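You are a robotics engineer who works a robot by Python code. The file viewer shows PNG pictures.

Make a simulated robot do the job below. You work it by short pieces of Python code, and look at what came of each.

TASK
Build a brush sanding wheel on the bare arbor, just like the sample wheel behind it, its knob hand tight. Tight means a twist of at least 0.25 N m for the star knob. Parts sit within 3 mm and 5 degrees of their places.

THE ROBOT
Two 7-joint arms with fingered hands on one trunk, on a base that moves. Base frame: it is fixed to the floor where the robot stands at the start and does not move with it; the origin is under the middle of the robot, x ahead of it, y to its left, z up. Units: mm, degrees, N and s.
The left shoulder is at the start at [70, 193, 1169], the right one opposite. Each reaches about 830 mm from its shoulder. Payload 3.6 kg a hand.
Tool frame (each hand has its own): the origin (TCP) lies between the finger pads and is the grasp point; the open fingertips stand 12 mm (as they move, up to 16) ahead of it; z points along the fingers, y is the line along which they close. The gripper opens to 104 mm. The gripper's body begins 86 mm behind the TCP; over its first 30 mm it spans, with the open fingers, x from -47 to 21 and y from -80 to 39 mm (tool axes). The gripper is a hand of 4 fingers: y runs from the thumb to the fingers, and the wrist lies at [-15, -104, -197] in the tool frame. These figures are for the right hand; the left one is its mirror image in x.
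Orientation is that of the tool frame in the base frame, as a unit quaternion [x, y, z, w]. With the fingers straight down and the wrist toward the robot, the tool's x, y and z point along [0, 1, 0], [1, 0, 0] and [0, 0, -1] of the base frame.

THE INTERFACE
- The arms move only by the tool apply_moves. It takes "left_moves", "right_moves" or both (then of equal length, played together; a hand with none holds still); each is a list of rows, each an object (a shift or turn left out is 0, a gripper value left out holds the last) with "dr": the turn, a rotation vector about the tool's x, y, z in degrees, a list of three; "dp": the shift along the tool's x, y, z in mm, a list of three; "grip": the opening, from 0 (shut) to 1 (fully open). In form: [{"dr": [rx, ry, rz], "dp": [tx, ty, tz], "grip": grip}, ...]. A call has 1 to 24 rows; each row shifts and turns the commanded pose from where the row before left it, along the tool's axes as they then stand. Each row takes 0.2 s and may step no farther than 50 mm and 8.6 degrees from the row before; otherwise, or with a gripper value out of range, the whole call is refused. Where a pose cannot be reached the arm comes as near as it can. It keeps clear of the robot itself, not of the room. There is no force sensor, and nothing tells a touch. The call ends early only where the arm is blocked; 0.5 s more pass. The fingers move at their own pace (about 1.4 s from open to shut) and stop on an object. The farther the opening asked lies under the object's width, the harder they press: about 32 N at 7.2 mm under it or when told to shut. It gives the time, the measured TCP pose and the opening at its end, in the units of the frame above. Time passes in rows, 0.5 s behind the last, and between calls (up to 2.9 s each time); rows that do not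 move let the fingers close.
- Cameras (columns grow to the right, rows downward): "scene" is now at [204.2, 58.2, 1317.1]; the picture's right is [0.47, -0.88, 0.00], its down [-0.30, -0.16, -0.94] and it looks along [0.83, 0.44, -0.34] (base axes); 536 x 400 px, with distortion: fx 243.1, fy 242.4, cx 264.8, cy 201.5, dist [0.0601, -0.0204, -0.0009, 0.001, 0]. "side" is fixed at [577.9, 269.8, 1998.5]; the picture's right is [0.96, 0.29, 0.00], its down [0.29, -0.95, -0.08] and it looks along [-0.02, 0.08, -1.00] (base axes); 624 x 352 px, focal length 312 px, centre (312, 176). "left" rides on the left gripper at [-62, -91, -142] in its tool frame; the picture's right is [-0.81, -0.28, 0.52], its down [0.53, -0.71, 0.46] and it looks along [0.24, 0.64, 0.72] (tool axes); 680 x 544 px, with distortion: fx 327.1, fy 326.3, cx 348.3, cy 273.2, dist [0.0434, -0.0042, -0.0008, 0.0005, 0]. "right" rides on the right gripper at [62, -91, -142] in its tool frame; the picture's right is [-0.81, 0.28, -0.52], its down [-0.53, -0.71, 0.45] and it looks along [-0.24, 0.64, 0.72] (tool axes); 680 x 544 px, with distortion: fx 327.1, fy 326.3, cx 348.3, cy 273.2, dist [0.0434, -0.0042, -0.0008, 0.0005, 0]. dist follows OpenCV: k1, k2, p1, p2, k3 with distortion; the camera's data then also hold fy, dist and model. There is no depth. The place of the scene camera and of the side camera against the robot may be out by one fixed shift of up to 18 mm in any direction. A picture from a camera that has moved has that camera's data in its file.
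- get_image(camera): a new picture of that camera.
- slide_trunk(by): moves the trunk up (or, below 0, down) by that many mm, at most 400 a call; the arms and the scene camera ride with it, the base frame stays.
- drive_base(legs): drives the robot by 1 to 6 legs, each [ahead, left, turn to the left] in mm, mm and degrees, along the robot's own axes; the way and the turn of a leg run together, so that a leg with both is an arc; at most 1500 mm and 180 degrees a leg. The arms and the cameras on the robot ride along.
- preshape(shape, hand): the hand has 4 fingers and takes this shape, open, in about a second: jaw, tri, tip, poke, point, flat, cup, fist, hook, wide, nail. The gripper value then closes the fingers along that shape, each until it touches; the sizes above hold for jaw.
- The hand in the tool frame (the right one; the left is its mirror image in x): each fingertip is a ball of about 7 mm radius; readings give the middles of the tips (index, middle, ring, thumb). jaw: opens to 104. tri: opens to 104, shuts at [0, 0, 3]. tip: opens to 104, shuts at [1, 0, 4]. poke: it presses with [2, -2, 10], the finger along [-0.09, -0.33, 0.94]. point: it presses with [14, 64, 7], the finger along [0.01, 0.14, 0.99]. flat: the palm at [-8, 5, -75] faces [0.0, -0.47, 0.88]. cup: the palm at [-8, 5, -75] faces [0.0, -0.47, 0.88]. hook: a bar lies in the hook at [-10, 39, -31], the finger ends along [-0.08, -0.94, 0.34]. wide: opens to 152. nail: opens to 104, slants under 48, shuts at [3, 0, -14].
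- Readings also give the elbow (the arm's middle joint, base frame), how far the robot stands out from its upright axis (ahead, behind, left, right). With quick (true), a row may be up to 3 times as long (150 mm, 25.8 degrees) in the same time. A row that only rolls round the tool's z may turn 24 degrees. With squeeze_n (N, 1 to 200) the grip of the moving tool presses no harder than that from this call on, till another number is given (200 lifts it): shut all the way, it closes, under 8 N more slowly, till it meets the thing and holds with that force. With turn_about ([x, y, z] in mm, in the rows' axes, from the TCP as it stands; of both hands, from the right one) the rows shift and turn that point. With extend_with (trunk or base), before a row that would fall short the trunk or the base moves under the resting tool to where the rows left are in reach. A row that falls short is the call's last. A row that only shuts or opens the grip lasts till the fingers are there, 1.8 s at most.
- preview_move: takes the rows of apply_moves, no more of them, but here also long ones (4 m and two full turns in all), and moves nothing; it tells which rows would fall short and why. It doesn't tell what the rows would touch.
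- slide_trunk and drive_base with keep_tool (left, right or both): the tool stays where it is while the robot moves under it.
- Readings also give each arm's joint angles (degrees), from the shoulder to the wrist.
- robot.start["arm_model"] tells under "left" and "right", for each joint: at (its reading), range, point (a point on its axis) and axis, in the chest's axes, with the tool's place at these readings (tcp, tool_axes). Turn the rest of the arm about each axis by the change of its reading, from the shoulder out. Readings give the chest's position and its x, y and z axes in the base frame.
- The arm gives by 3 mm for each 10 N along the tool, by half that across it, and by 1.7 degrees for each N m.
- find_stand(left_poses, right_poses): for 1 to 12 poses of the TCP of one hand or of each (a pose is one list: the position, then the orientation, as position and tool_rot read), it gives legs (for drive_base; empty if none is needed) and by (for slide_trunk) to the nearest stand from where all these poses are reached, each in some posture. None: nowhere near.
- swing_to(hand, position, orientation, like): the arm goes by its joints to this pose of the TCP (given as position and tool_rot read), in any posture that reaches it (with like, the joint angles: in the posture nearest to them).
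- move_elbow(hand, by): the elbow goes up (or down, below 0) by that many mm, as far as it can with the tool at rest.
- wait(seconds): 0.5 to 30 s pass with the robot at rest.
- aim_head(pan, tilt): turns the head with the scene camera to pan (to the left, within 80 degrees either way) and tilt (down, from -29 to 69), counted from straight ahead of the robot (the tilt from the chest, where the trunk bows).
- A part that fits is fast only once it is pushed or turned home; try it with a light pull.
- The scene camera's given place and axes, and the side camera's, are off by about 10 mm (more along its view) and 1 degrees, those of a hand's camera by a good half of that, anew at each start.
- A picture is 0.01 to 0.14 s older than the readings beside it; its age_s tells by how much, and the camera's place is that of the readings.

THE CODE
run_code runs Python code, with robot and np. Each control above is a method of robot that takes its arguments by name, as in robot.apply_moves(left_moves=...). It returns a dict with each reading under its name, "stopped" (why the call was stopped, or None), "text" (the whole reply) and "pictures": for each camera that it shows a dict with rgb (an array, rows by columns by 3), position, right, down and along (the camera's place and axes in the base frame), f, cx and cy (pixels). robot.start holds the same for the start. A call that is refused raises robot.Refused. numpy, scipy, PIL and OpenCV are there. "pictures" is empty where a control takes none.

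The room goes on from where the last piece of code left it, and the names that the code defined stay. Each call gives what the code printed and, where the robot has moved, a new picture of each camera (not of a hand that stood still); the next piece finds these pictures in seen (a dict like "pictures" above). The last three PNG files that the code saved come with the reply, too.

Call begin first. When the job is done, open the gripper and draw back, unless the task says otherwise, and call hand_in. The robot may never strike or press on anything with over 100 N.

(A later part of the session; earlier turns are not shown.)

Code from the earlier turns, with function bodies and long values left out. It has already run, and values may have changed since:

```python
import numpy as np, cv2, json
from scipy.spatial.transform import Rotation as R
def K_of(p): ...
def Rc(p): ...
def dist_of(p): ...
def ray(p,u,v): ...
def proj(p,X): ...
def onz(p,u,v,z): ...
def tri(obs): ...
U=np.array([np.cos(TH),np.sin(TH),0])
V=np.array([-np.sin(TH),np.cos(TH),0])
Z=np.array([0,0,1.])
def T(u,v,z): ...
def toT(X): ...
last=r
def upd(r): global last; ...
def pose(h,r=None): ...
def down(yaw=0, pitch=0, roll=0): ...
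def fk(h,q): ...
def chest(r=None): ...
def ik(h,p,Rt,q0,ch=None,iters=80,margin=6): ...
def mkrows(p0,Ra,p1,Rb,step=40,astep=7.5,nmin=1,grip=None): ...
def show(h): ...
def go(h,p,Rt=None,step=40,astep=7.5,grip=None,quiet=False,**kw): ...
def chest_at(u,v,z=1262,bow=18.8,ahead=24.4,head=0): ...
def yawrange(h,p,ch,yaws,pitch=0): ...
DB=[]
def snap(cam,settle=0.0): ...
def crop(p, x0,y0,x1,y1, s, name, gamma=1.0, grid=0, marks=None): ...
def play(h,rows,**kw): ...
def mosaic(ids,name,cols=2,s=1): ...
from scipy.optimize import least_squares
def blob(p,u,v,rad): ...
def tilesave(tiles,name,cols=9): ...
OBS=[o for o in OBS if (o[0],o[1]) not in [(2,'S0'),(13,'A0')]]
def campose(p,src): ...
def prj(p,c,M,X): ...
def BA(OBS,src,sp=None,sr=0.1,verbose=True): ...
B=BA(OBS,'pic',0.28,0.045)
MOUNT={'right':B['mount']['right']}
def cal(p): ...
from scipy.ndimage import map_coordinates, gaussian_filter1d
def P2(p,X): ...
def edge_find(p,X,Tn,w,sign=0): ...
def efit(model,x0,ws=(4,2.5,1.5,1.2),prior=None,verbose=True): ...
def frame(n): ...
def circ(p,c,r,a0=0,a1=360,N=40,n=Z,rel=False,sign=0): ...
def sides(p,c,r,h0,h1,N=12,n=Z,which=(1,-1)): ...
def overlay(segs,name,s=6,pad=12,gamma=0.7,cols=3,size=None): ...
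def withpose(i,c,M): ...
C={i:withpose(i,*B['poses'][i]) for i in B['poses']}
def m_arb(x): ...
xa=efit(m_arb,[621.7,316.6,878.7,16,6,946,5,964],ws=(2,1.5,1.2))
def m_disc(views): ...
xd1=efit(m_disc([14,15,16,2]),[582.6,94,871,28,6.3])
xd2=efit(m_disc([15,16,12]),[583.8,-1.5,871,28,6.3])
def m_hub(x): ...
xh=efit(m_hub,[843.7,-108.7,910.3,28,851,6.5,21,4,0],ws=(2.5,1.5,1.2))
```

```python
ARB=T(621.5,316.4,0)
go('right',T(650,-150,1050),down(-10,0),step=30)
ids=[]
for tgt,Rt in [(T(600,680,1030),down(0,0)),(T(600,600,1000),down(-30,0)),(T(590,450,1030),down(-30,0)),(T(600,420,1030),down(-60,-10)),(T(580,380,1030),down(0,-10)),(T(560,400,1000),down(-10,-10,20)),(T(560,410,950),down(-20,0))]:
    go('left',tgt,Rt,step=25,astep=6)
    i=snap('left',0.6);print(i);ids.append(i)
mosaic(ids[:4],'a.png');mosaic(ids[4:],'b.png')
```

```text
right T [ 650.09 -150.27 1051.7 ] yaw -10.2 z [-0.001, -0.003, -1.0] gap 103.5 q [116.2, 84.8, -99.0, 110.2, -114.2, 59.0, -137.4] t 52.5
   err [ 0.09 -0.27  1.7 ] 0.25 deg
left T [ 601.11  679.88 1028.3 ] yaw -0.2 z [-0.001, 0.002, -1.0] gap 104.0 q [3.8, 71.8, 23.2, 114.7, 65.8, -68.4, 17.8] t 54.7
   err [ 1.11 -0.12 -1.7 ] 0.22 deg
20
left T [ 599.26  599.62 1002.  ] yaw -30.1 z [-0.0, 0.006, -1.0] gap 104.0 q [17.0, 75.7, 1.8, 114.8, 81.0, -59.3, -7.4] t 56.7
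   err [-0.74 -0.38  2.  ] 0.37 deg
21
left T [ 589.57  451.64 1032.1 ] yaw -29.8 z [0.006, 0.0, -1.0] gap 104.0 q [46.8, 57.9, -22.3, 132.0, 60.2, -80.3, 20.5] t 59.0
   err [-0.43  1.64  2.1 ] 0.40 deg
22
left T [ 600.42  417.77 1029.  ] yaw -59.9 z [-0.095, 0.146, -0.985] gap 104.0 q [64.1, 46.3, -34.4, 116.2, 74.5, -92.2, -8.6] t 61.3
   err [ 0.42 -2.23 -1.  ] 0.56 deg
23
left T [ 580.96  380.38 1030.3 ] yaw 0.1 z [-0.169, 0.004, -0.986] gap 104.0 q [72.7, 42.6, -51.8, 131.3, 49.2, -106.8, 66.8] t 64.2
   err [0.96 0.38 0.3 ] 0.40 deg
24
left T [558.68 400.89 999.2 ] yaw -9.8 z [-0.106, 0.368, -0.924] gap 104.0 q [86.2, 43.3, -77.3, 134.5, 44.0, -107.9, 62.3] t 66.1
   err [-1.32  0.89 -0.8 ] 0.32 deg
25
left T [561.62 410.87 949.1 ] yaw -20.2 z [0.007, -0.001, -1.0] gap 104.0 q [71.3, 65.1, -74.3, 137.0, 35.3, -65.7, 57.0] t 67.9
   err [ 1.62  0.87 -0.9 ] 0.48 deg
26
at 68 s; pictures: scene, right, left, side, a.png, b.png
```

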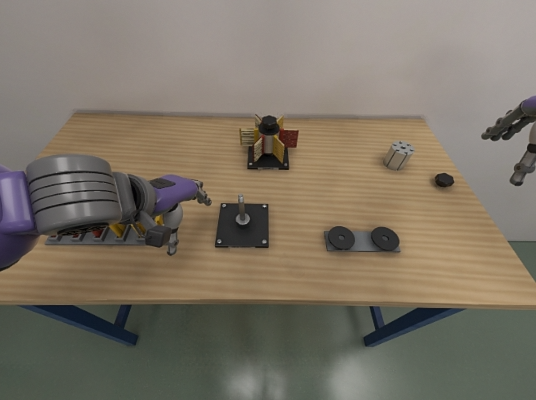

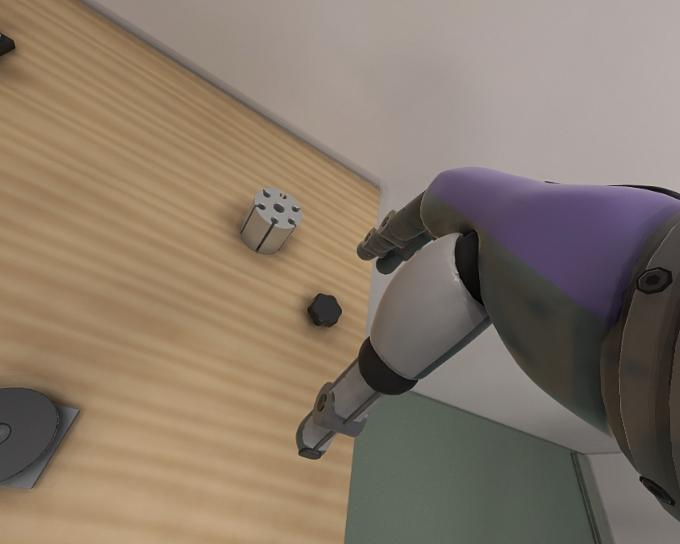

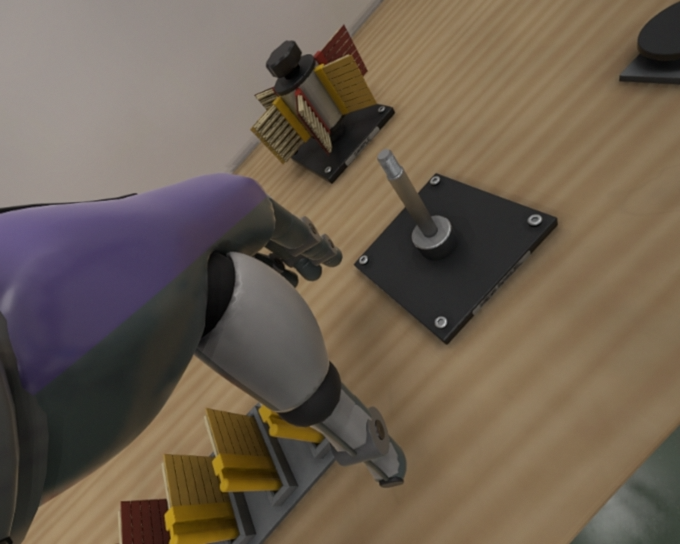

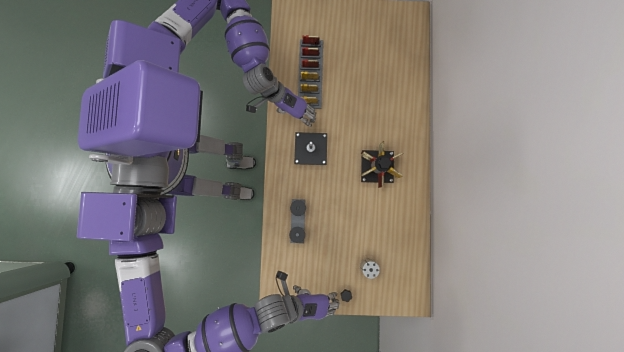

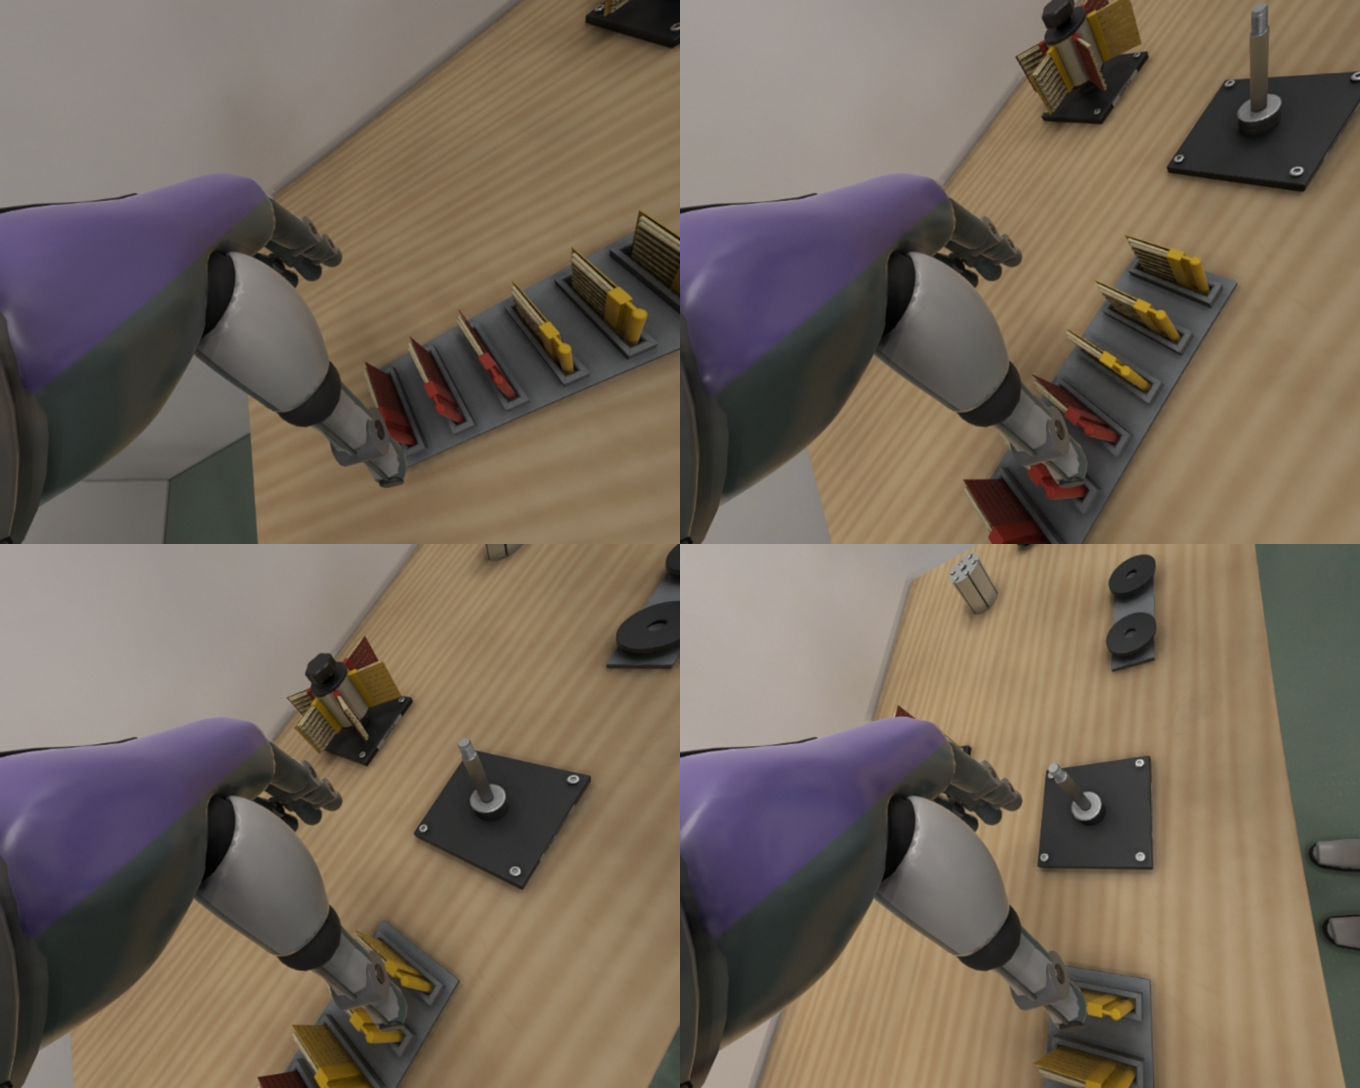

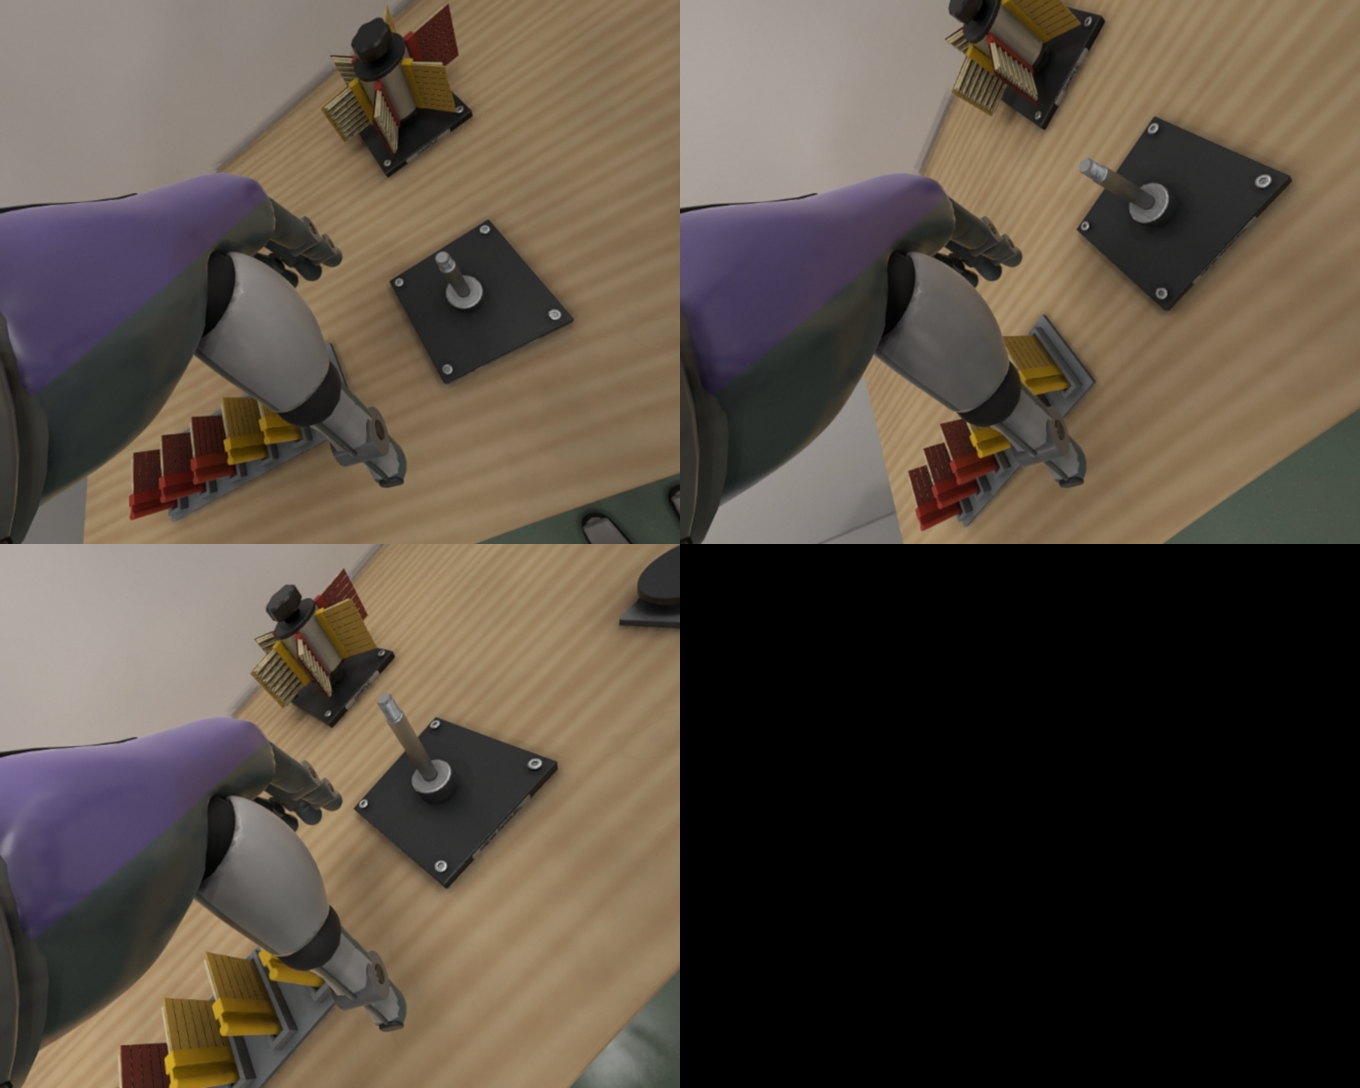

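```python
man={21:dict(A0=(616,171),A1=(499,158),A2=(549,83),S0=(417,111)),
22:dict(A0=(515,327),A1=(423,284),A3=(573,235),S0=(362,211),S3=(402,156)),
23:dict(A0=(460,312),A1=(364,313),A3=(459,218)),
24:dict(A0=(447,369),A1=(399,282),A2=(485,229),A3=(555,314),S0=(387,163),S3=(459,109)),
25:dict(A0=(481,293),A1=(405,226),A2=(473,128),A3=(583,181),S0=(358,115),S3=(408,21)),
26:dict(A0=(441,322),A1=(363,260),A2=(435,180),A3=(535,220),S0=(328,170),S3=(381,109)),
14:dict(A2=(86,142),S0=(153,61),S3=(234,119)),15:dict(A2=(21,21),S3=(214,33)),16:dict(A2=(189,8),S3=(337,62))}
tiles=[]
for i,d in man.items():
    for k,(u,v) in d.items():
        b=blob(DB[i],u,v,10 if k[0]=='A' else 6)
        if b is None: print('none',i,k);continue
        OBS.append((i,k,b))
        t=crop(DB[i],u-12,v-12,u+13,v+13,5,None,0.8,marks=[b]); t2=np.zeros((125,125,3),np.uint8); t2[:t.shape[0],:t.shape[1]]=t; cv2.putText(t2,f'{i}{k}',(2,12),0,0.4,(255,255,0),1); tiles.append(t2)
tilesave(tiles,'a.png')
B=BA(OBS,'pic',0.35,0.055)
for i in range(20,27):
    p=DB[i];tp,tR=p['tool']; print(i,tR.inv().apply(p['position']-tp), R.from_matrix(tR.as_matrix().T@Rc(p)).as_rotvec(degrees=True))
crop(DB[20],350,200,680,480,4,'b.png',0.8,grid=20)
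crop(DB[8],0,0,200,130,6,'c.png',0.8,grid=20)
```

```text
pic 0.35 rms px 0.10 cost 34.4 mount [ 0.13 -0.87  5.34 -0.31 -0.07 -0.44 -0.14  7.67 -5.16  0.55 -0.06 -0.23] sd [0.8  0.69 0.52 0.09 0.11 0.07 0.64 0.63 0.49 0.07 0.08 0.06]
   A0 [570.6  366.34 862.73] [0.37 0.36 0.67]
   A1 [670.65 366.96 862.61] [0.38 0.36 0.67]
   A2 [671.44 266.92 862.32] [0.37 0.35 0.63]
   A3 [571.36 266.29 862.47] [0.36 0.35 0.69]
   S0 [820.85 308.21 862.15] [0.45 0.4  0.67]
   S3 [821.47 207.78 862.08] [0.49 0.39 0.67]
[[ 0.19 -0.44 -0.32 -0.09 -0.   -0.05]
 [ 0.06  0.1   0.07  0.01 -0.01  0.01]
 [-0.04 -0.02 -0.03 -0.01  0.01  0.  ]
 [-0.14 -0.05 -0.21 -0.01  0.03 -0.01]
 [-0.1   0.3   0.31  0.05 -0.02  0.03]
 [ 0.11  0.05 -0.28 -0.01  0.02  0.03]
 [ 0.31 -0.06  0.24  0.01 -0.05 -0.04]
 [-0.35 -0.02 -0.08 -0.    0.05  0.01]
 [-0.03  0.25 -0.04  0.03  0.01 -0.01]
 [-0.03  0.31  0.35  0.04 -0.03  0.02]
 [-0.16  0.06 -0.    0.   -0.    0.04]
 [-0.01 -0.27  0.13 -0.02 -0.01 -0.01]
 [-0.28  0.02 -0.2  -0.02  0.05  0.03]
 [ 0.15  0.06  0.2   0.03 -0.03 -0.01]
 [ 0.05 -0.18 -0.21 -0.05  0.   -0.02]
 [ 0.25  0.2  -0.01  0.03 -0.02  0.04]
 [-0.25 -0.08  0.15 -0.03  0.   -0.02]
 [ 0.31  0.21 -0.13  0.03 -0.03  0.03]
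 [ 0.19 -0.11  0.08 -0.02 -0.04 -0.05]
 [-0.2   0.22  0.08  0.03  0.02  0.02]
 [-0.04 -0.56 -0.1  -0.05  0.03 -0.01]]
20 [ -62.66  -91.93 -141.51] [ -33.55  -48.11 -142.41]
21 [ -62.46  -91.65 -142.01] [ -33.27  -48.29 -142.56]
22 [ -62.75  -91.12 -139.56] [ -33.52  -48.32 -142.39]
23 [ -62.76  -90.83 -142.32] [ -33.43  -48.2  -142.41]
24 [ -62.47  -91.02 -141.83] [ -33.37  -48.01 -142.57]
25 [ -63.49  -89.4  -141.61] [ -33.41  -48.2  -142.49]
26 [ -62.03  -91.03 -142.38] [ -33.43  -48.23 -142.36]
at 68 s; pictures: a.png, b.png, c.png
```

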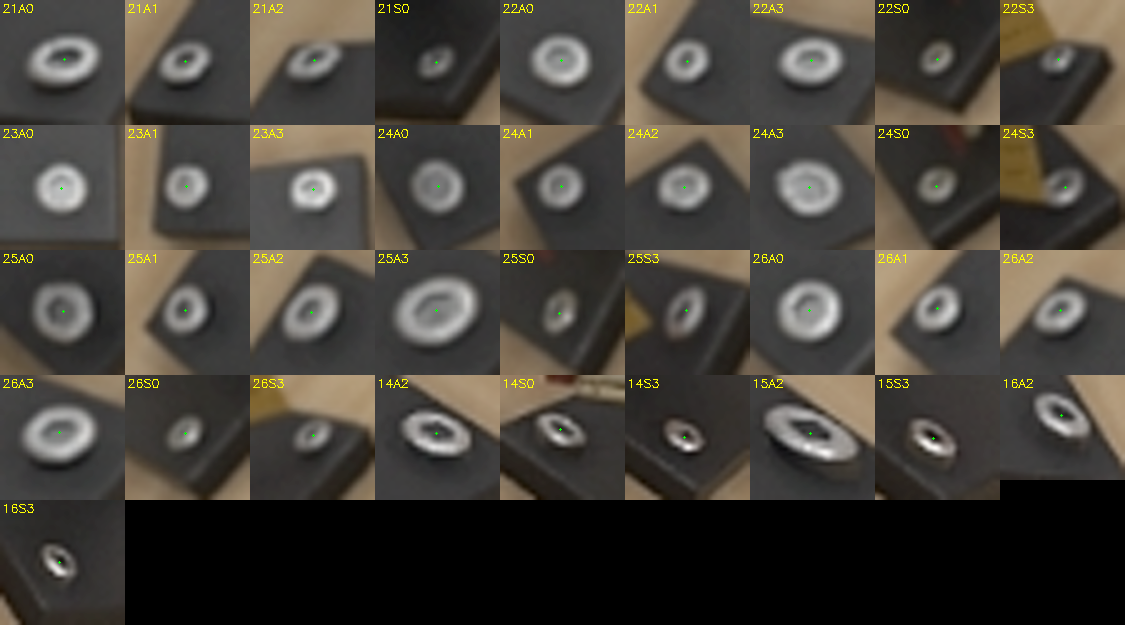

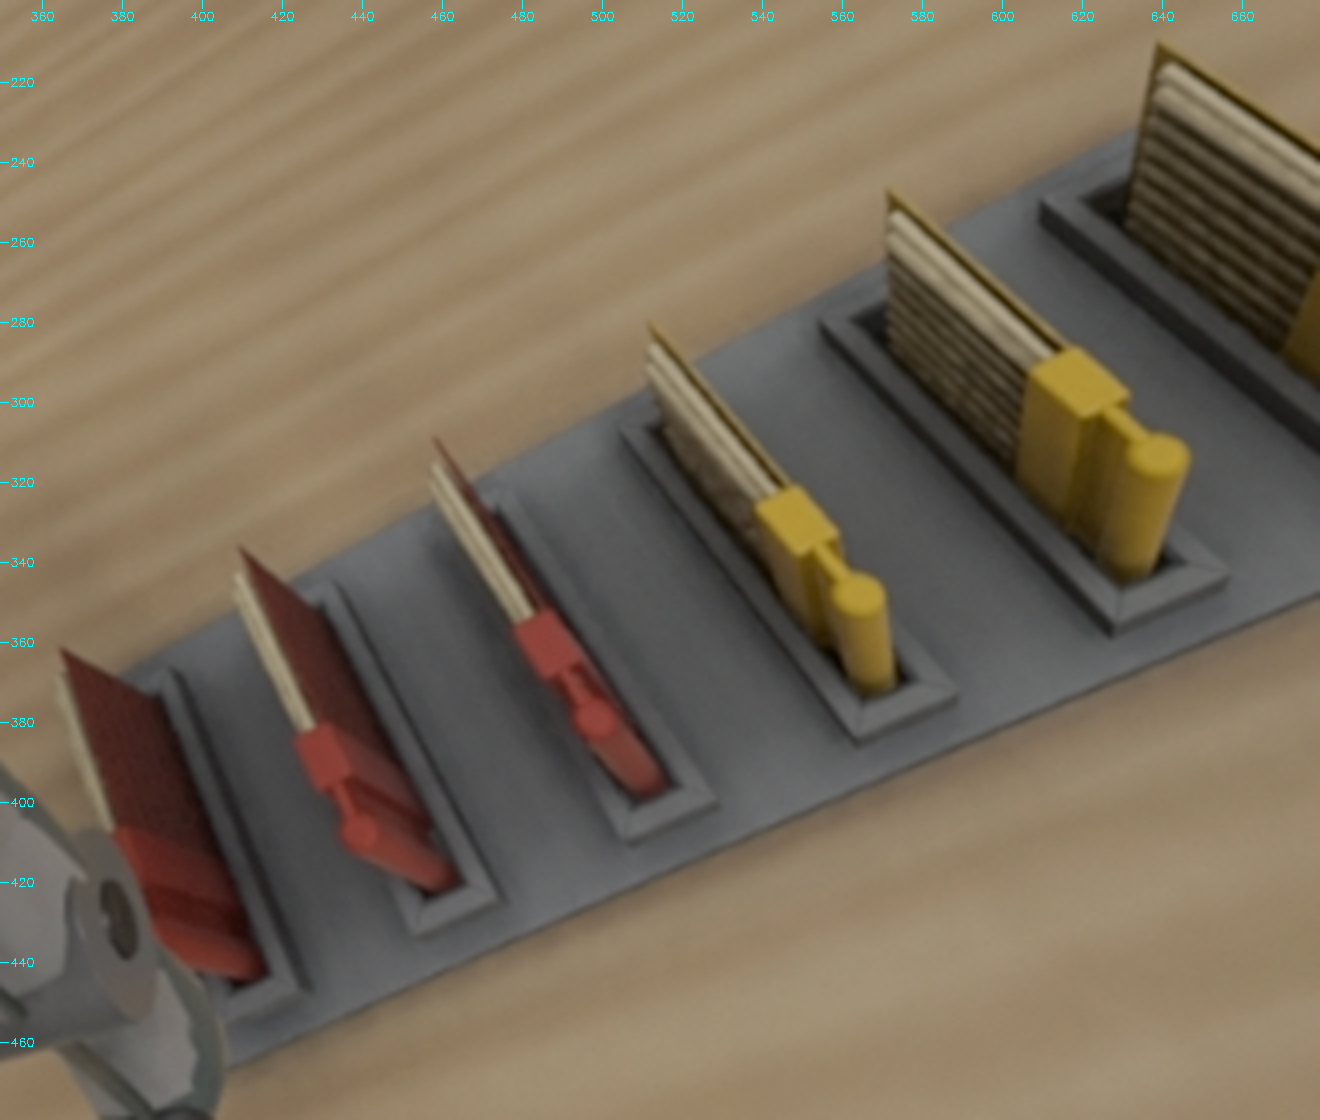

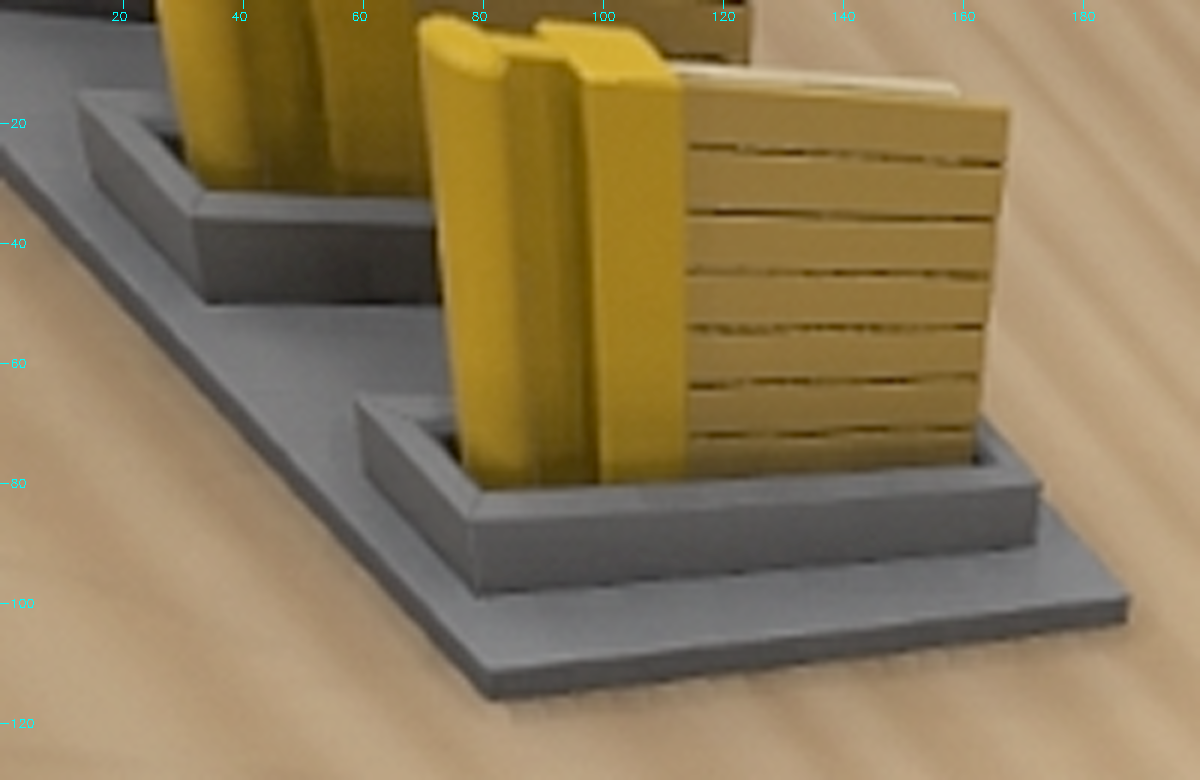

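```python
MOUNT=B['mount'];FX={k:v.copy() for k,v in B['X'].items()}
ARB=(FX['A0']+FX['A1']+FX['A2']+FX['A3'])/4;ARB[2]=0;print(toT(ARB))
C={i:withpose(i,*B['poses'][i]) for i in B['poses']}
for i in range(len(DB)):
    if i not in C: C[i]=cal(i)
xa=efit(m_arb,xa,ws=(2,1.5,1.2))
xd1=efit(m_disc([14,15,16,2,23]),[582.6,94,871,28.7,6.3]);xd2=efit(m_disc([15,16,12,23]),[583.8,-1.5,870,28.7,6.3])
RM={'right':R.from_rotvec([-33.38,48.2,142.52],degrees=True),'left':R.from_rotvec([-33.38,-48.2,-142.52],degrees=True)}
CM={'right':np.array([62.3,-90.5,-141.7]),'left':np.array([-62.3,-90.7,-141.7])}
def toolof(p):
    # tool pose implied by a calibrated picture
    m=MOUNT[p['cam']]; M=np.array([p['right'],p['down'],p['along']]).T@R.from_rotvec(m[3:],degrees=True).as_matrix().T
    c=p['position']-M@m[:3]; tR=R.from_matrix(M)*RM[p['cam']].inv(); return c-tR.apply(CM[p['cam']]),tR
def fix(i,verbose=True,skip=()):
    p=cal(i);ob=[]
    for k,X in FX.items():
        if k in skip: continue
        Xc=(X-p['position'])@np.array([p['right'],p['down'],p['along']]).T
        if Xc[2]<50: continue
        uv=P2(p,X)[0]; rr=4.6*p['f']/Xc[2]; rad=int(rr*1.35+3)
        if not(rad-2<uv[0]<680-rad+1 and rad-2<uv[1]<544-rad+1): continue
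        b=blob(p,uv[0],uv[1],rad)
        if b is None or np.linalg.norm(b-uv)>3: continue
        # ring round the screw must be dark plate
        ring=P2(p,circ(p,X-[0,0,1.0],7.0,N=20)[1]); g=p['rgb'][np.clip(ring[:,1].round().astype(int),0,543),np.clip(ring[:,0].round().astype(int),0,679)].astype(float)
        if (g.max(1)>95).sum()>1 or (g[:,0]-g[:,2]>22).sum()>1: continue
        ob.append((k,b))
    c0=p['position'];M0=np.array([p['right'],p['down'],p['along']]).T
    def f(x):
        M=R.from_rotvec(x[3:],degrees=True).as_matrix()@M0
        return np.concatenate([(prj(p,c0+x[:3],M,FX[k])[0]-b)/0.2 for k,b in ob]+[x/np.array([.4,.4,.4,.07,.07,.07])])
    s=least_squares(f,np.zeros(6),loss='soft_l1',f_scale=2.0)
    C[i]=withpose(i,c0+s.x[:3],R.from_rotvec(s.x[3:],degrees=True).as_matrix()@M0)
    if verbose: print('fix',i,DB[i]['cam'],[k for k,b in ob],s.x,'res',np.abs(s.fun[:-6]*0.2).max().round(2) if ob else None)
    return C[i]
def shot(cam,settle=0.0,**kw):
    i=snap(cam,settle); fix(i,**kw); return i
go('left',T(600,420,1030),down(-60,-5),step=25,astep=6)
go('left',T(590,330,1040),down(-65,0),step=25,astep=6)
upd(robot.preshape(shape='tri',hand='right'));print(last['right_fingertips'],last['right_finger_gap'])
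go('right',T(583,94,960),down(0,0),step=25)
play('right',[{'grip':0.56}]);print(last['right_fingertips'],last['right_finger_gap'])
i=shot('left',0.5);j=shot('right')
```

```text
[621.01 316.63   0.  ]
fit [621.08 316.58 879.19  15.74   5.98 948.88   4.93 964.41] n 440 mad 0.17
fit [582.65  94.37 869.59  28.98   6.11] n 219 mad 0.20
fit [583.34  -1.28 869.29  29.01   6.08] n 166 mad 0.15
left T [ 600.63  418.54 1030.5 ] yaw -60.2 z [-0.043, 0.071, -0.997] gap 104.0 q [89.7, 62.5, -70.8, 117.8, 87.5, -64.0, -7.5] t 70.4
   err [ 0.63 -1.46  0.5 ] 0.35 deg
left T [ 588.63  328.83 1039.4 ] yaw -64.6 z [-0.006, 0.003, -1.0] gap 104.0 q [91.0, 52.4, -72.5, 121.8, 80.7, -61.7, 3.0] t 71.6
   err [-1.37 -1.17 -0.6 ] 0.61 deg
[[9.3, 58.1, 3.6], [-9.2, 58.3, 4.5], [-25.0, -8.0, -50.9], [-0.4, -59.2, 2.1]] 101.9
right T [582.69  96.77 960.6 ] yaw -0.3 z [0.001, -0.004, -1.0] gap 101.9 q [103.9, 59.3, -105.8, 136.3, -145.1, 74.3, -91.3] t 75.2
   err [-0.31  2.77  0.6 ] 0.43 deg
[[9.0, 36.0, 4.1], [-8.0, 35.8, 4.2], [-24.5, -7.4, -55.5], [-0.4, -35.8, 2.6]] 56.8
fix 27 left ['A0', 'A3'] [ 0.6   0.44  0.1   0.07 -0.11  0.04] res 0.12
fix 28 right ['S0', 'S3'] [ 0.3  -0.25  0.1  -0.02 -0.06 -0.08] res 0.07
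at 77 s; pictures: scene, right, left, side
```

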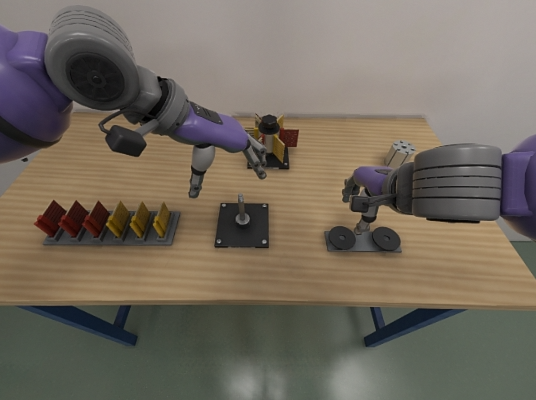

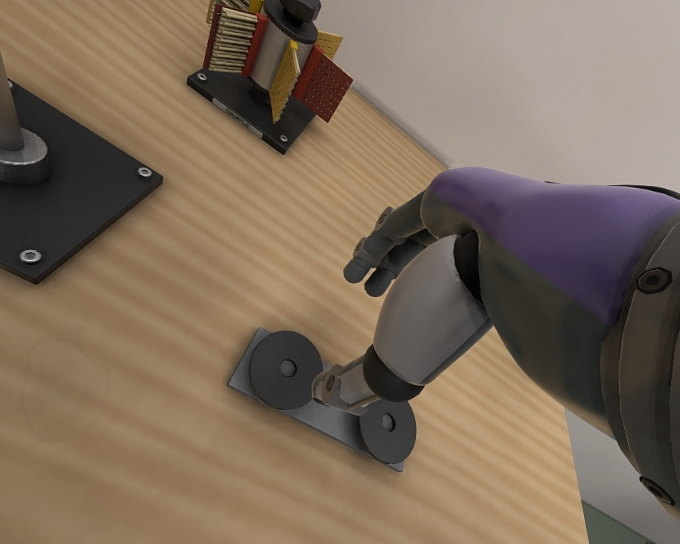

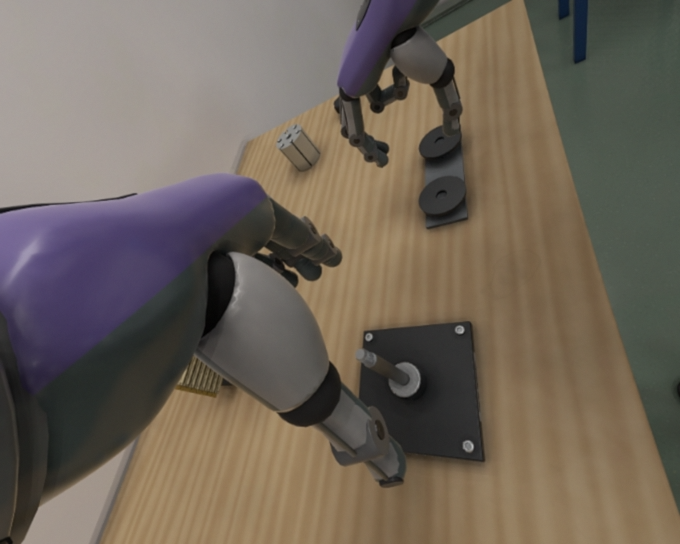

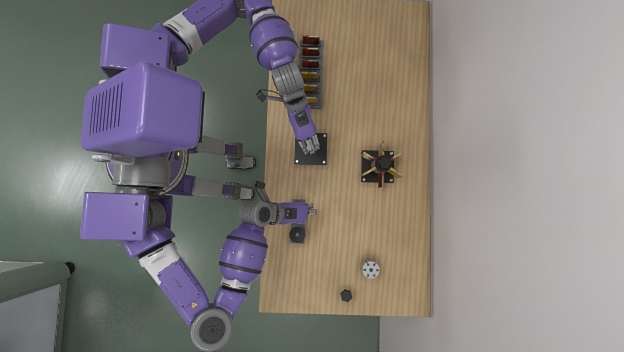

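```python
tp,tR=toolof(C[28]);print(toT(tp),toT(pose('right')[0]))
pts=[tp+tR.apply(x) for x in last['right_fingertips']]+[tp+tR.apply([0,0,-k]) for k in range(0,91,10)]
crop(C[27],320,0,490,180,6,'a.png',0.7,marks=P2(C[27],np.array(pts)))
crop(C[28],290,180,500,440,4,'b.png',0.7,marks=P2(C[28],np.array(pts)))
```

```text
[583.63  96.01 961.32] [582.88  96.72 960.9 ]
at 77 s; pictures: a.png, b.png
```

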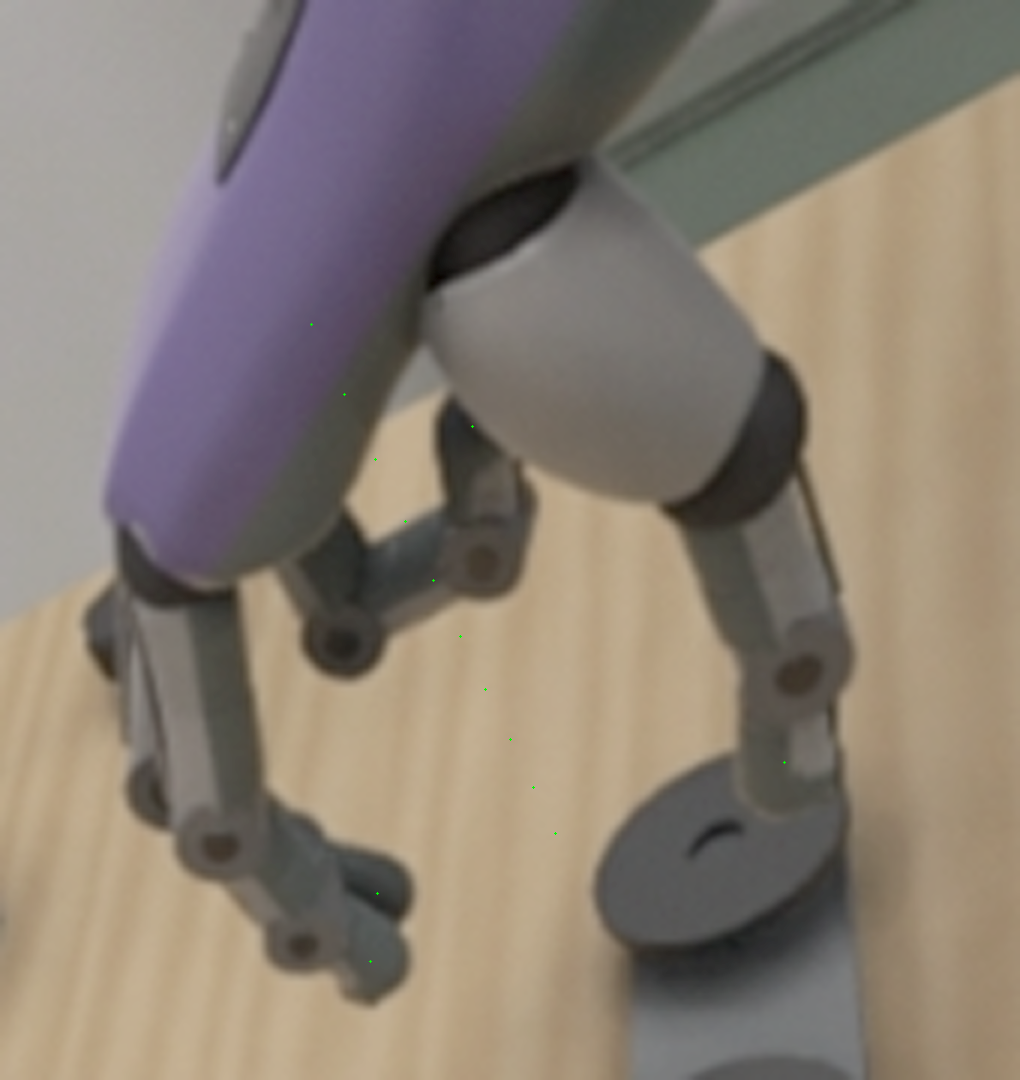

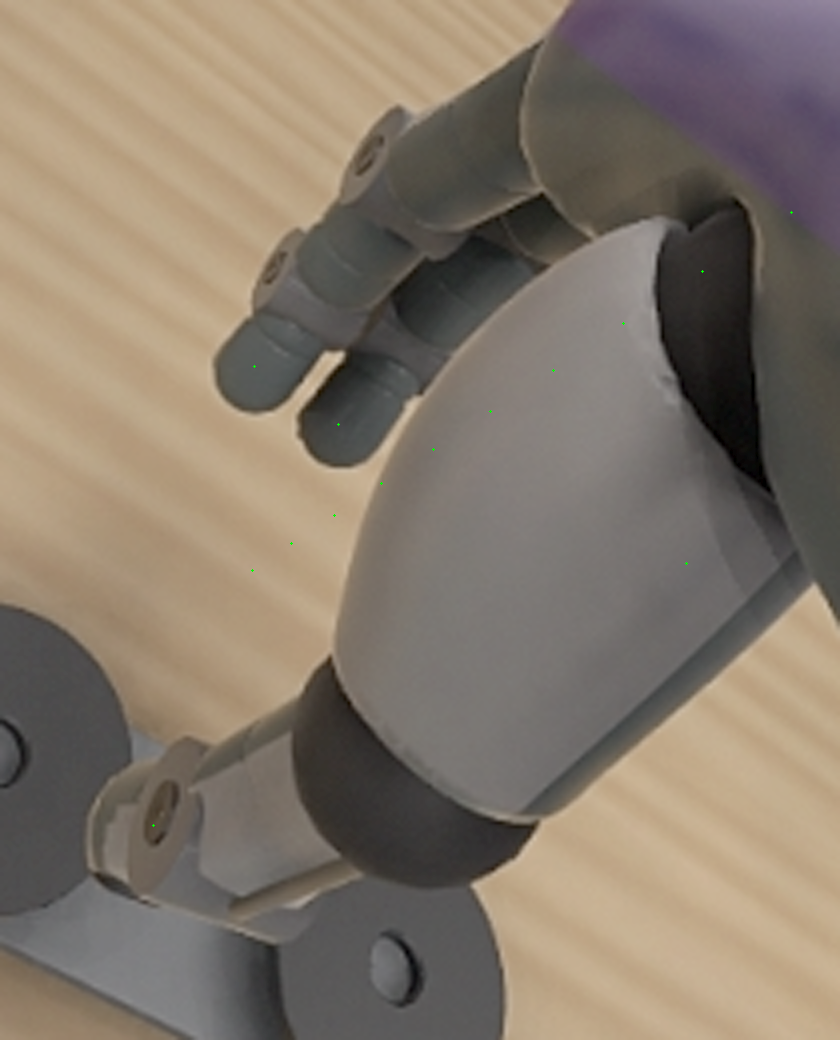

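```python
def rel(h,dp,Rw=None,step=20,astep=6,nmin=1,**kw):
    # world-frame shift dp and world-frame turn Rw (about the TCP)
    p0,Ra=pose(h); Rb=Ra if Rw is None else Rw*Ra
    return play(h,mkrows(p0,Ra,p0+np.array(dp,float),Rb,step,astep,nmin=nmin,grip=kw.pop('grip',None)),**kw)
def servo(h,p,Rt,tol=0.45,atol=0.25,n=4,verbose=True):
    for k in range(n+1):
        i=shot(h,0.5,verbose=False); tp,tR=toolof(C[i]); e=p-tp; dR=Rt*tR.inv(); a=np.degrees(dR.magnitude())
        if verbose: print('  servo',i,'err',toT(e),'ang',toT(dR.as_rotvec(degrees=True)))
        if (np.linalg.norm(e)<tol and a<atol) or k==n: return i
        rel(h,e,dR)
def grip(h,g,**kw):
    r=play(h,[{'grip':float(g)}],**kw); print('  gap',last[h+'_finger_gap'],last[h+'_fingertips']); return r
grip('right',0.74)
D1=T(582.65,94.37,869.5)
go('right',D1+[0,0,25],down(0),step=15)
i=servo('right',D1+[0,0,25],down(0))
x=efit(m_disc([14,15,16,23,27,28,i]),[582.6,94.3,869.5,29,6.1])
overlay(m_disc([14,15,16,23,27,28,i])(x),'a.png',size=400,cols=4)
```

```text
gap 75.3 [[8.8, 44.8, 3.8], [-7.0, 45.1, 4.0], [-25.2, -7.1, -54.7], [0.4, -45.6, 3.1]]
right T [581.11  92.54 893.2 ] yaw 0.2 z [-0.0, 0.007, -1.0] gap 75.3 q [94.3, 57.5, -109.1, 130.1, -157.2, 68.3, -87.9] t 79.3
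   err [-1.54 -1.83 -1.3 ] 0.47 deg
  servo 29 err [0.41 1.93 2.07] ang [-0.29  0.08 -0.43]
  servo 30 err [ 1.31  0.01 -0.27] ang [-0.25  0.06  0.23]
  servo 31 err [-1.2   0.79  0.07] ang [0.17 0.11 0.08]
  servo 32 err [-1.09 -0.73  1.1 ] ang [0.16 0.05 0.05]
  servo 33 err [ 0.96  0.06 -0.23] ang [0.15 0.1  0.13]
fit [582.67  94.71 869.1   29.01   6.27] n 284 mad 0.26
at 84 s; pictures: scene, right, side, a.png
```

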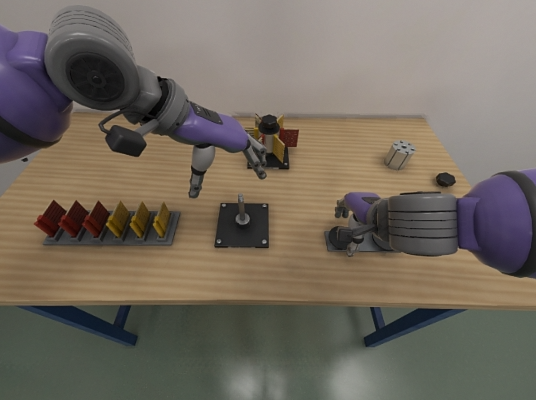

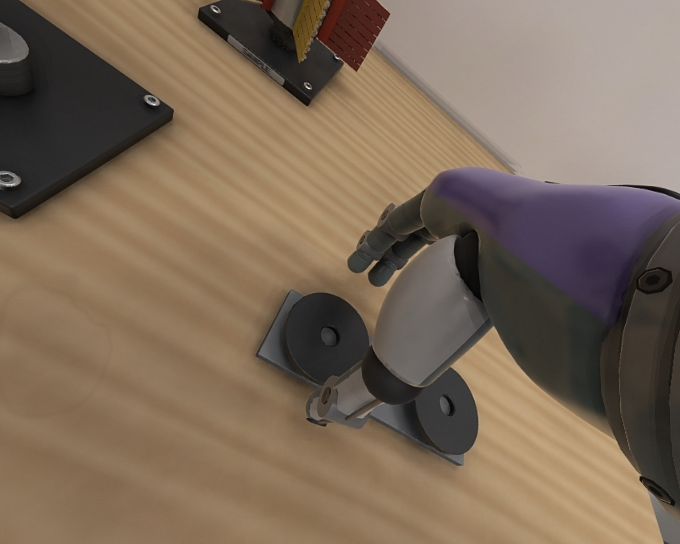

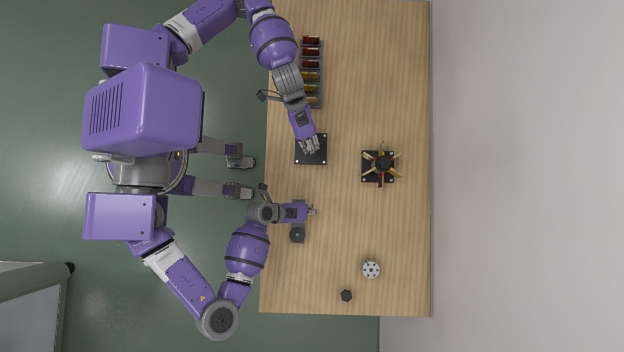

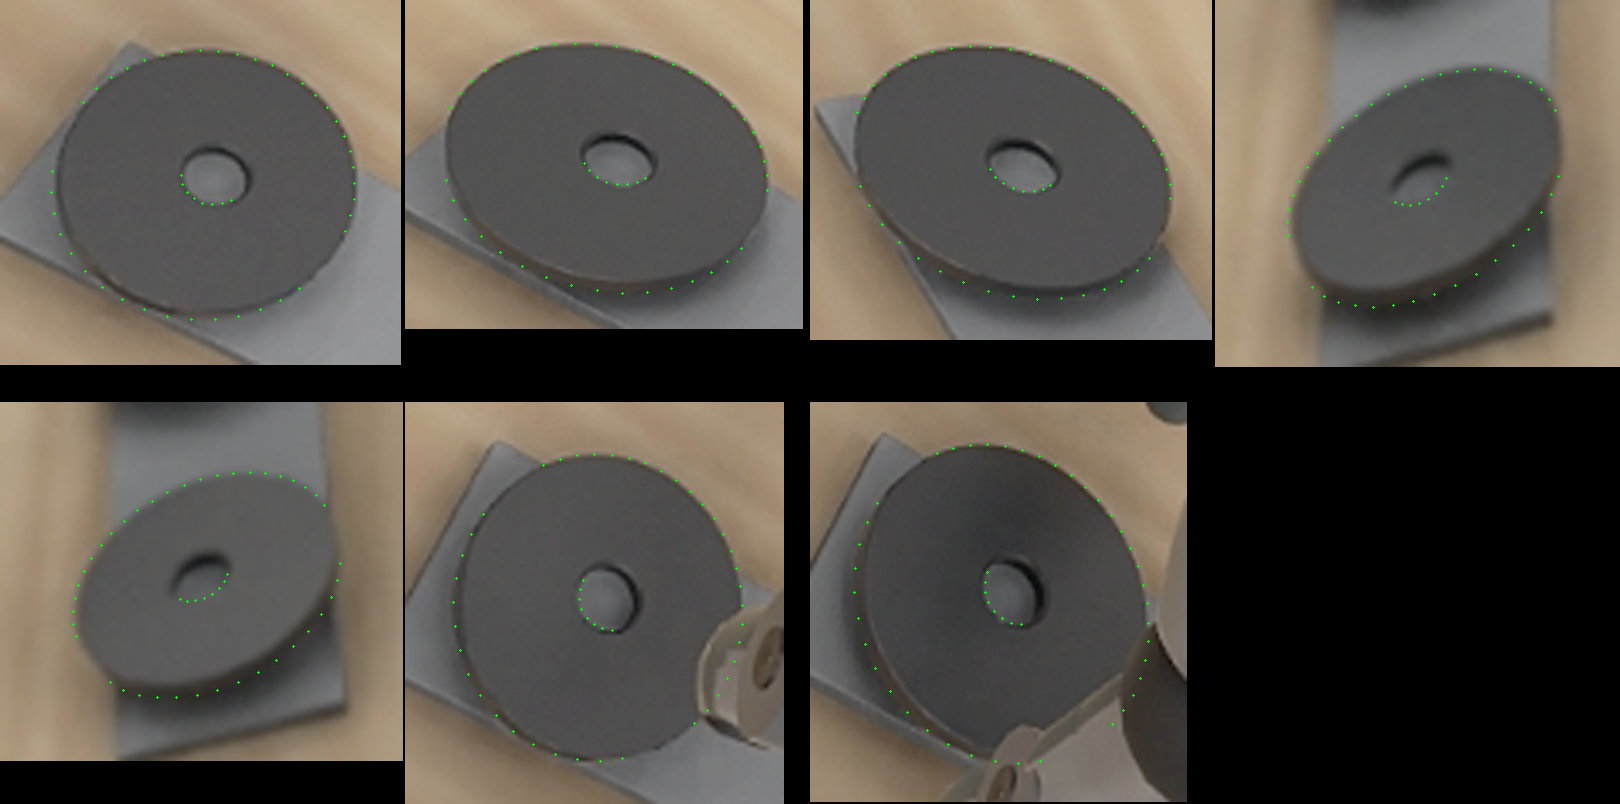

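```python
rel('right',[0,0,15])
def meas(h,settle=0.0):
    i=shot(h,settle,verbose=False); return toolof(C[i])
p0,R0m=meas('right',0.5);tot=np.zeros(3)
for d in [U*0]*2+[U*0.5]*4+[-U*0.5]*4+[V*0.5]*3+[-V*0.5]*3+[-Z*2]*3:
    rel('right',d);tot=tot+d;p,Rm=meas('right');print(toT(tot),'cam',toT(p-p0),toT((Rm*R0m.inv()).as_rotvec(degrees=True)),'read',toT(pose('right')[0]-p0),last['right_joint angles'])
```

```text
[0. 0. 0.] cam [-0.63  0.02  0.17] [-0.01 -0.01  0.01] read [-1.2  -0.4   1.21] [96.1, 58.1, -107.8, 132.1, -154.1, 70.3, -89.1]
[0. 0. 0.] cam [-0.62  0.02  0.18] [-0.01 -0.02  0.01] read [-1.2  -0.4   1.21] [96.1, 58.1, -107.8, 132.1, -154.1, 70.3, -89.1]
[0.5 0.  0. ] cam [ 0.87 -0.46  0.26] [0.07 0.08 0.06] read [ 1.06 -0.09 -0.09] [96.1, 58.0, -107.8, 131.9, -153.9, 70.2, -89.2]
[1. 0. 0.] cam [ 1.01 -0.37  0.44] [0.08 0.05 0.07] read [ 1.18 -0.02  0.01] [96.2, 58.0, -107.8, 131.9, -153.9, 70.2, -89.2]
[ 1.5 -0.   0. ] cam [ 3.1  -0.64 -0.51] [0.14 0.07 0.12] read [ 2.49 -0.17  0.01] [96.2, 57.9, -107.7, 131.6, -153.8, 70.0, -89.3]
[2. 0. 0.] cam [ 2.66 -0.52  0.64] [0.08 0.09 0.07] read [ 3.05 -0.01  1.31] [96.2, 57.9, -107.7, 131.4, -153.7, 69.9, -89.4]
[ 1.5 -0.   0. ] cam [ 2.99 -0.61  1.09] [0.07 0.02 0.04] read [ 3.15 -0.04  1.41] [96.2, 57.9, -107.7, 131.4, -153.7, 69.9, -89.4]
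[ 1. -0.  0.] cam [ 3.06 -1.11  0.27] [ 0.2  -0.02  0.07] read [ 0.94 -1.3   2.31] [96.3, 58.2, -107.6, 131.7, -153.6, 70.0, -89.5]
[ 0.5 -0.   0. ] cam [ 1.33 -1.45  1.4 ] [0.16 0.06 0.14] read [ 2.22 -1.13  0.91] [96.3, 58.2, -107.7, 131.9, -153.7, 70.1, -89.5]
[-0. -0.  0.] cam [ 1.26 -1.55  1.26] [0.15 0.08 0.13] read [ 2.1  -1.2   0.71] [96.3, 58.2, -107.7, 131.9, -153.7, 70.1, -89.5]
[-0.   0.5  0. ] cam [ 1.43 -0.42  1.46] [0.02 0.08 0.04] read [1.14 0.2  0.11] [96.2, 58.1, -107.6, 131.9, -153.7, 70.2, -89.4]
[-0.  1.  0.] cam [ 1.37 -0.42  1.48] [0.03 0.08 0.03] read [1.07 0.32 0.11] [96.2, 58.0, -107.6, 131.9, -153.7, 70.2, -89.3]
[-0.   1.5  0. ] cam [1.06 0.71 1.57] [0.13 0.05 0.02] read [0.45 1.11 1.11] [96.2, 57.7, -107.6, 131.9, -153.7, 70.5, -89.2]
[-0.  1.  0.] cam [2.94 0.52 2.17] [ 0.07 -0.23  0.08] read [0.65 1.06 1.51] [95.5, 57.4, -108.4, 130.9, -154.3, 69.6, -88.9]
[-0.   0.5  0. ] cam [1.8  0.49 0.7 ] [ 0.05 -0.02  0.07] read [0.58 0.04 0.41] [95.6, 57.5, -108.3, 131.0, -154.3, 69.6, -88.9]
[-0. -0.  0.] cam [-0.   -1.46  0.37] [ 0.1  -0.06  0.02] read [ 0.16  0.05 -0.09] [95.4, 57.5, -108.4, 131.1, -154.5, 69.7, -88.7]
[-0. -0. -2.] cam [ 0.53 -0.19 -1.68] [0.09 0.05 0.06] read [ 0.62 -0.18 -1.39] [95.2, 57.5, -108.5, 131.0, -154.8, 69.5, -88.7]
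[-0. -0. -4.] cam [ 1.23 -0.74 -3.36] [ 0.05 -0.    0.01] read [ 0.48  0.07 -2.69] [95.0, 57.4, -108.5, 130.5, -155.0, 69.3, -88.7]
[-0. -0. -6.] cam [ 1.39 -0.41 -5.53] [0.07 0.12 0.05] read [ 0.39 -0.63 -5.39] [94.7, 57.3, -108.6, 130.3, -155.3, 69.1, -88.5]
at 94 s; pictures: scene, right, side
```

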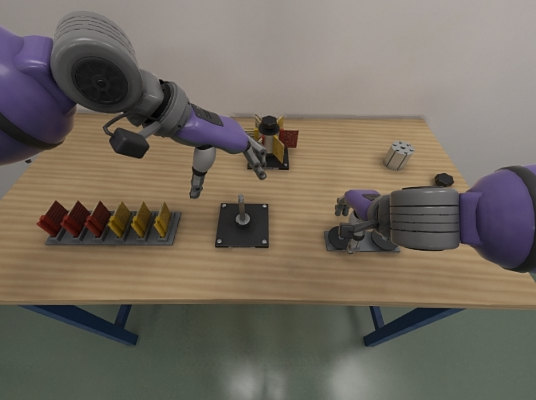

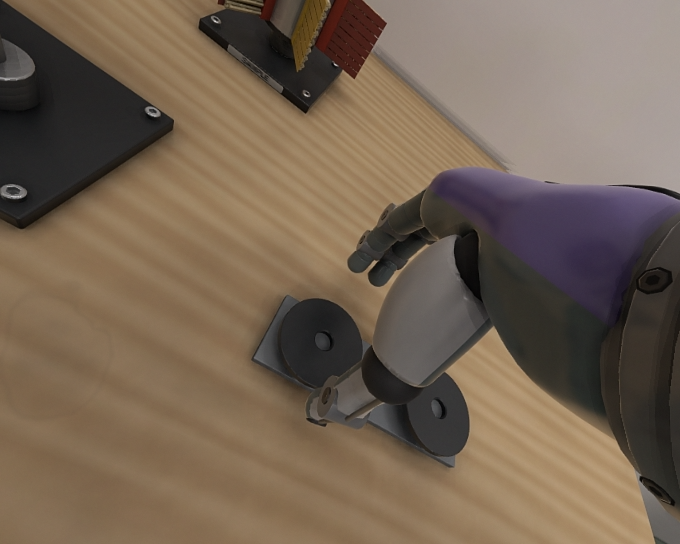

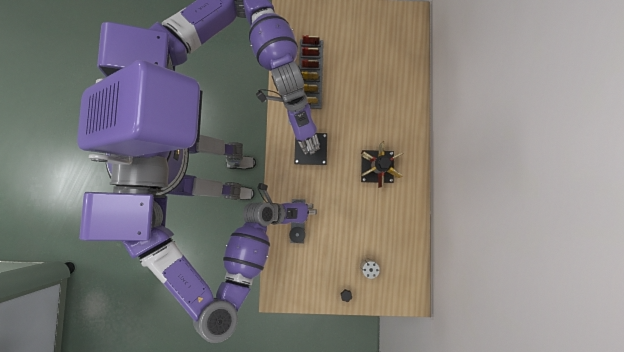

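```python
D1=T(582.65,94.5,869.3)
p,Rm=meas('right'); rel('right',D1+[0,0,1.4]-p,down(0)*Rm.inv(),step=8)
i=shot('right',0.5);tp,tR=toolof(C[i]);print(toT(tp),toT(pose('right')[0]))
j=shot('left')
pts=[tp+tR.apply(x) for x in last['right_fingertips']]
crop(C[j],370,90,510,240,6,'a.png',0.7,marks=P2(C[j],np.array(pts)))
crop(C[i],280,220,440,440,4,'b.png',0.7,marks=np.vstack([P2(C[i],np.array(pts)),P2(C[i],circ(C[i],D1,29)[1])]))
```

```text
fix 55 right [] [0. 0. 0. 0. 0. 0.] res None
[581.1   96.29 871.57] [581.19  95.84 870.9 ]
fix 56 left ['A0', 'A3'] [ 0.61  0.44  0.09  0.07 -0.11  0.05] res 0.14
at 96 s; pictures: scene, right, side, a.png, b.png
```

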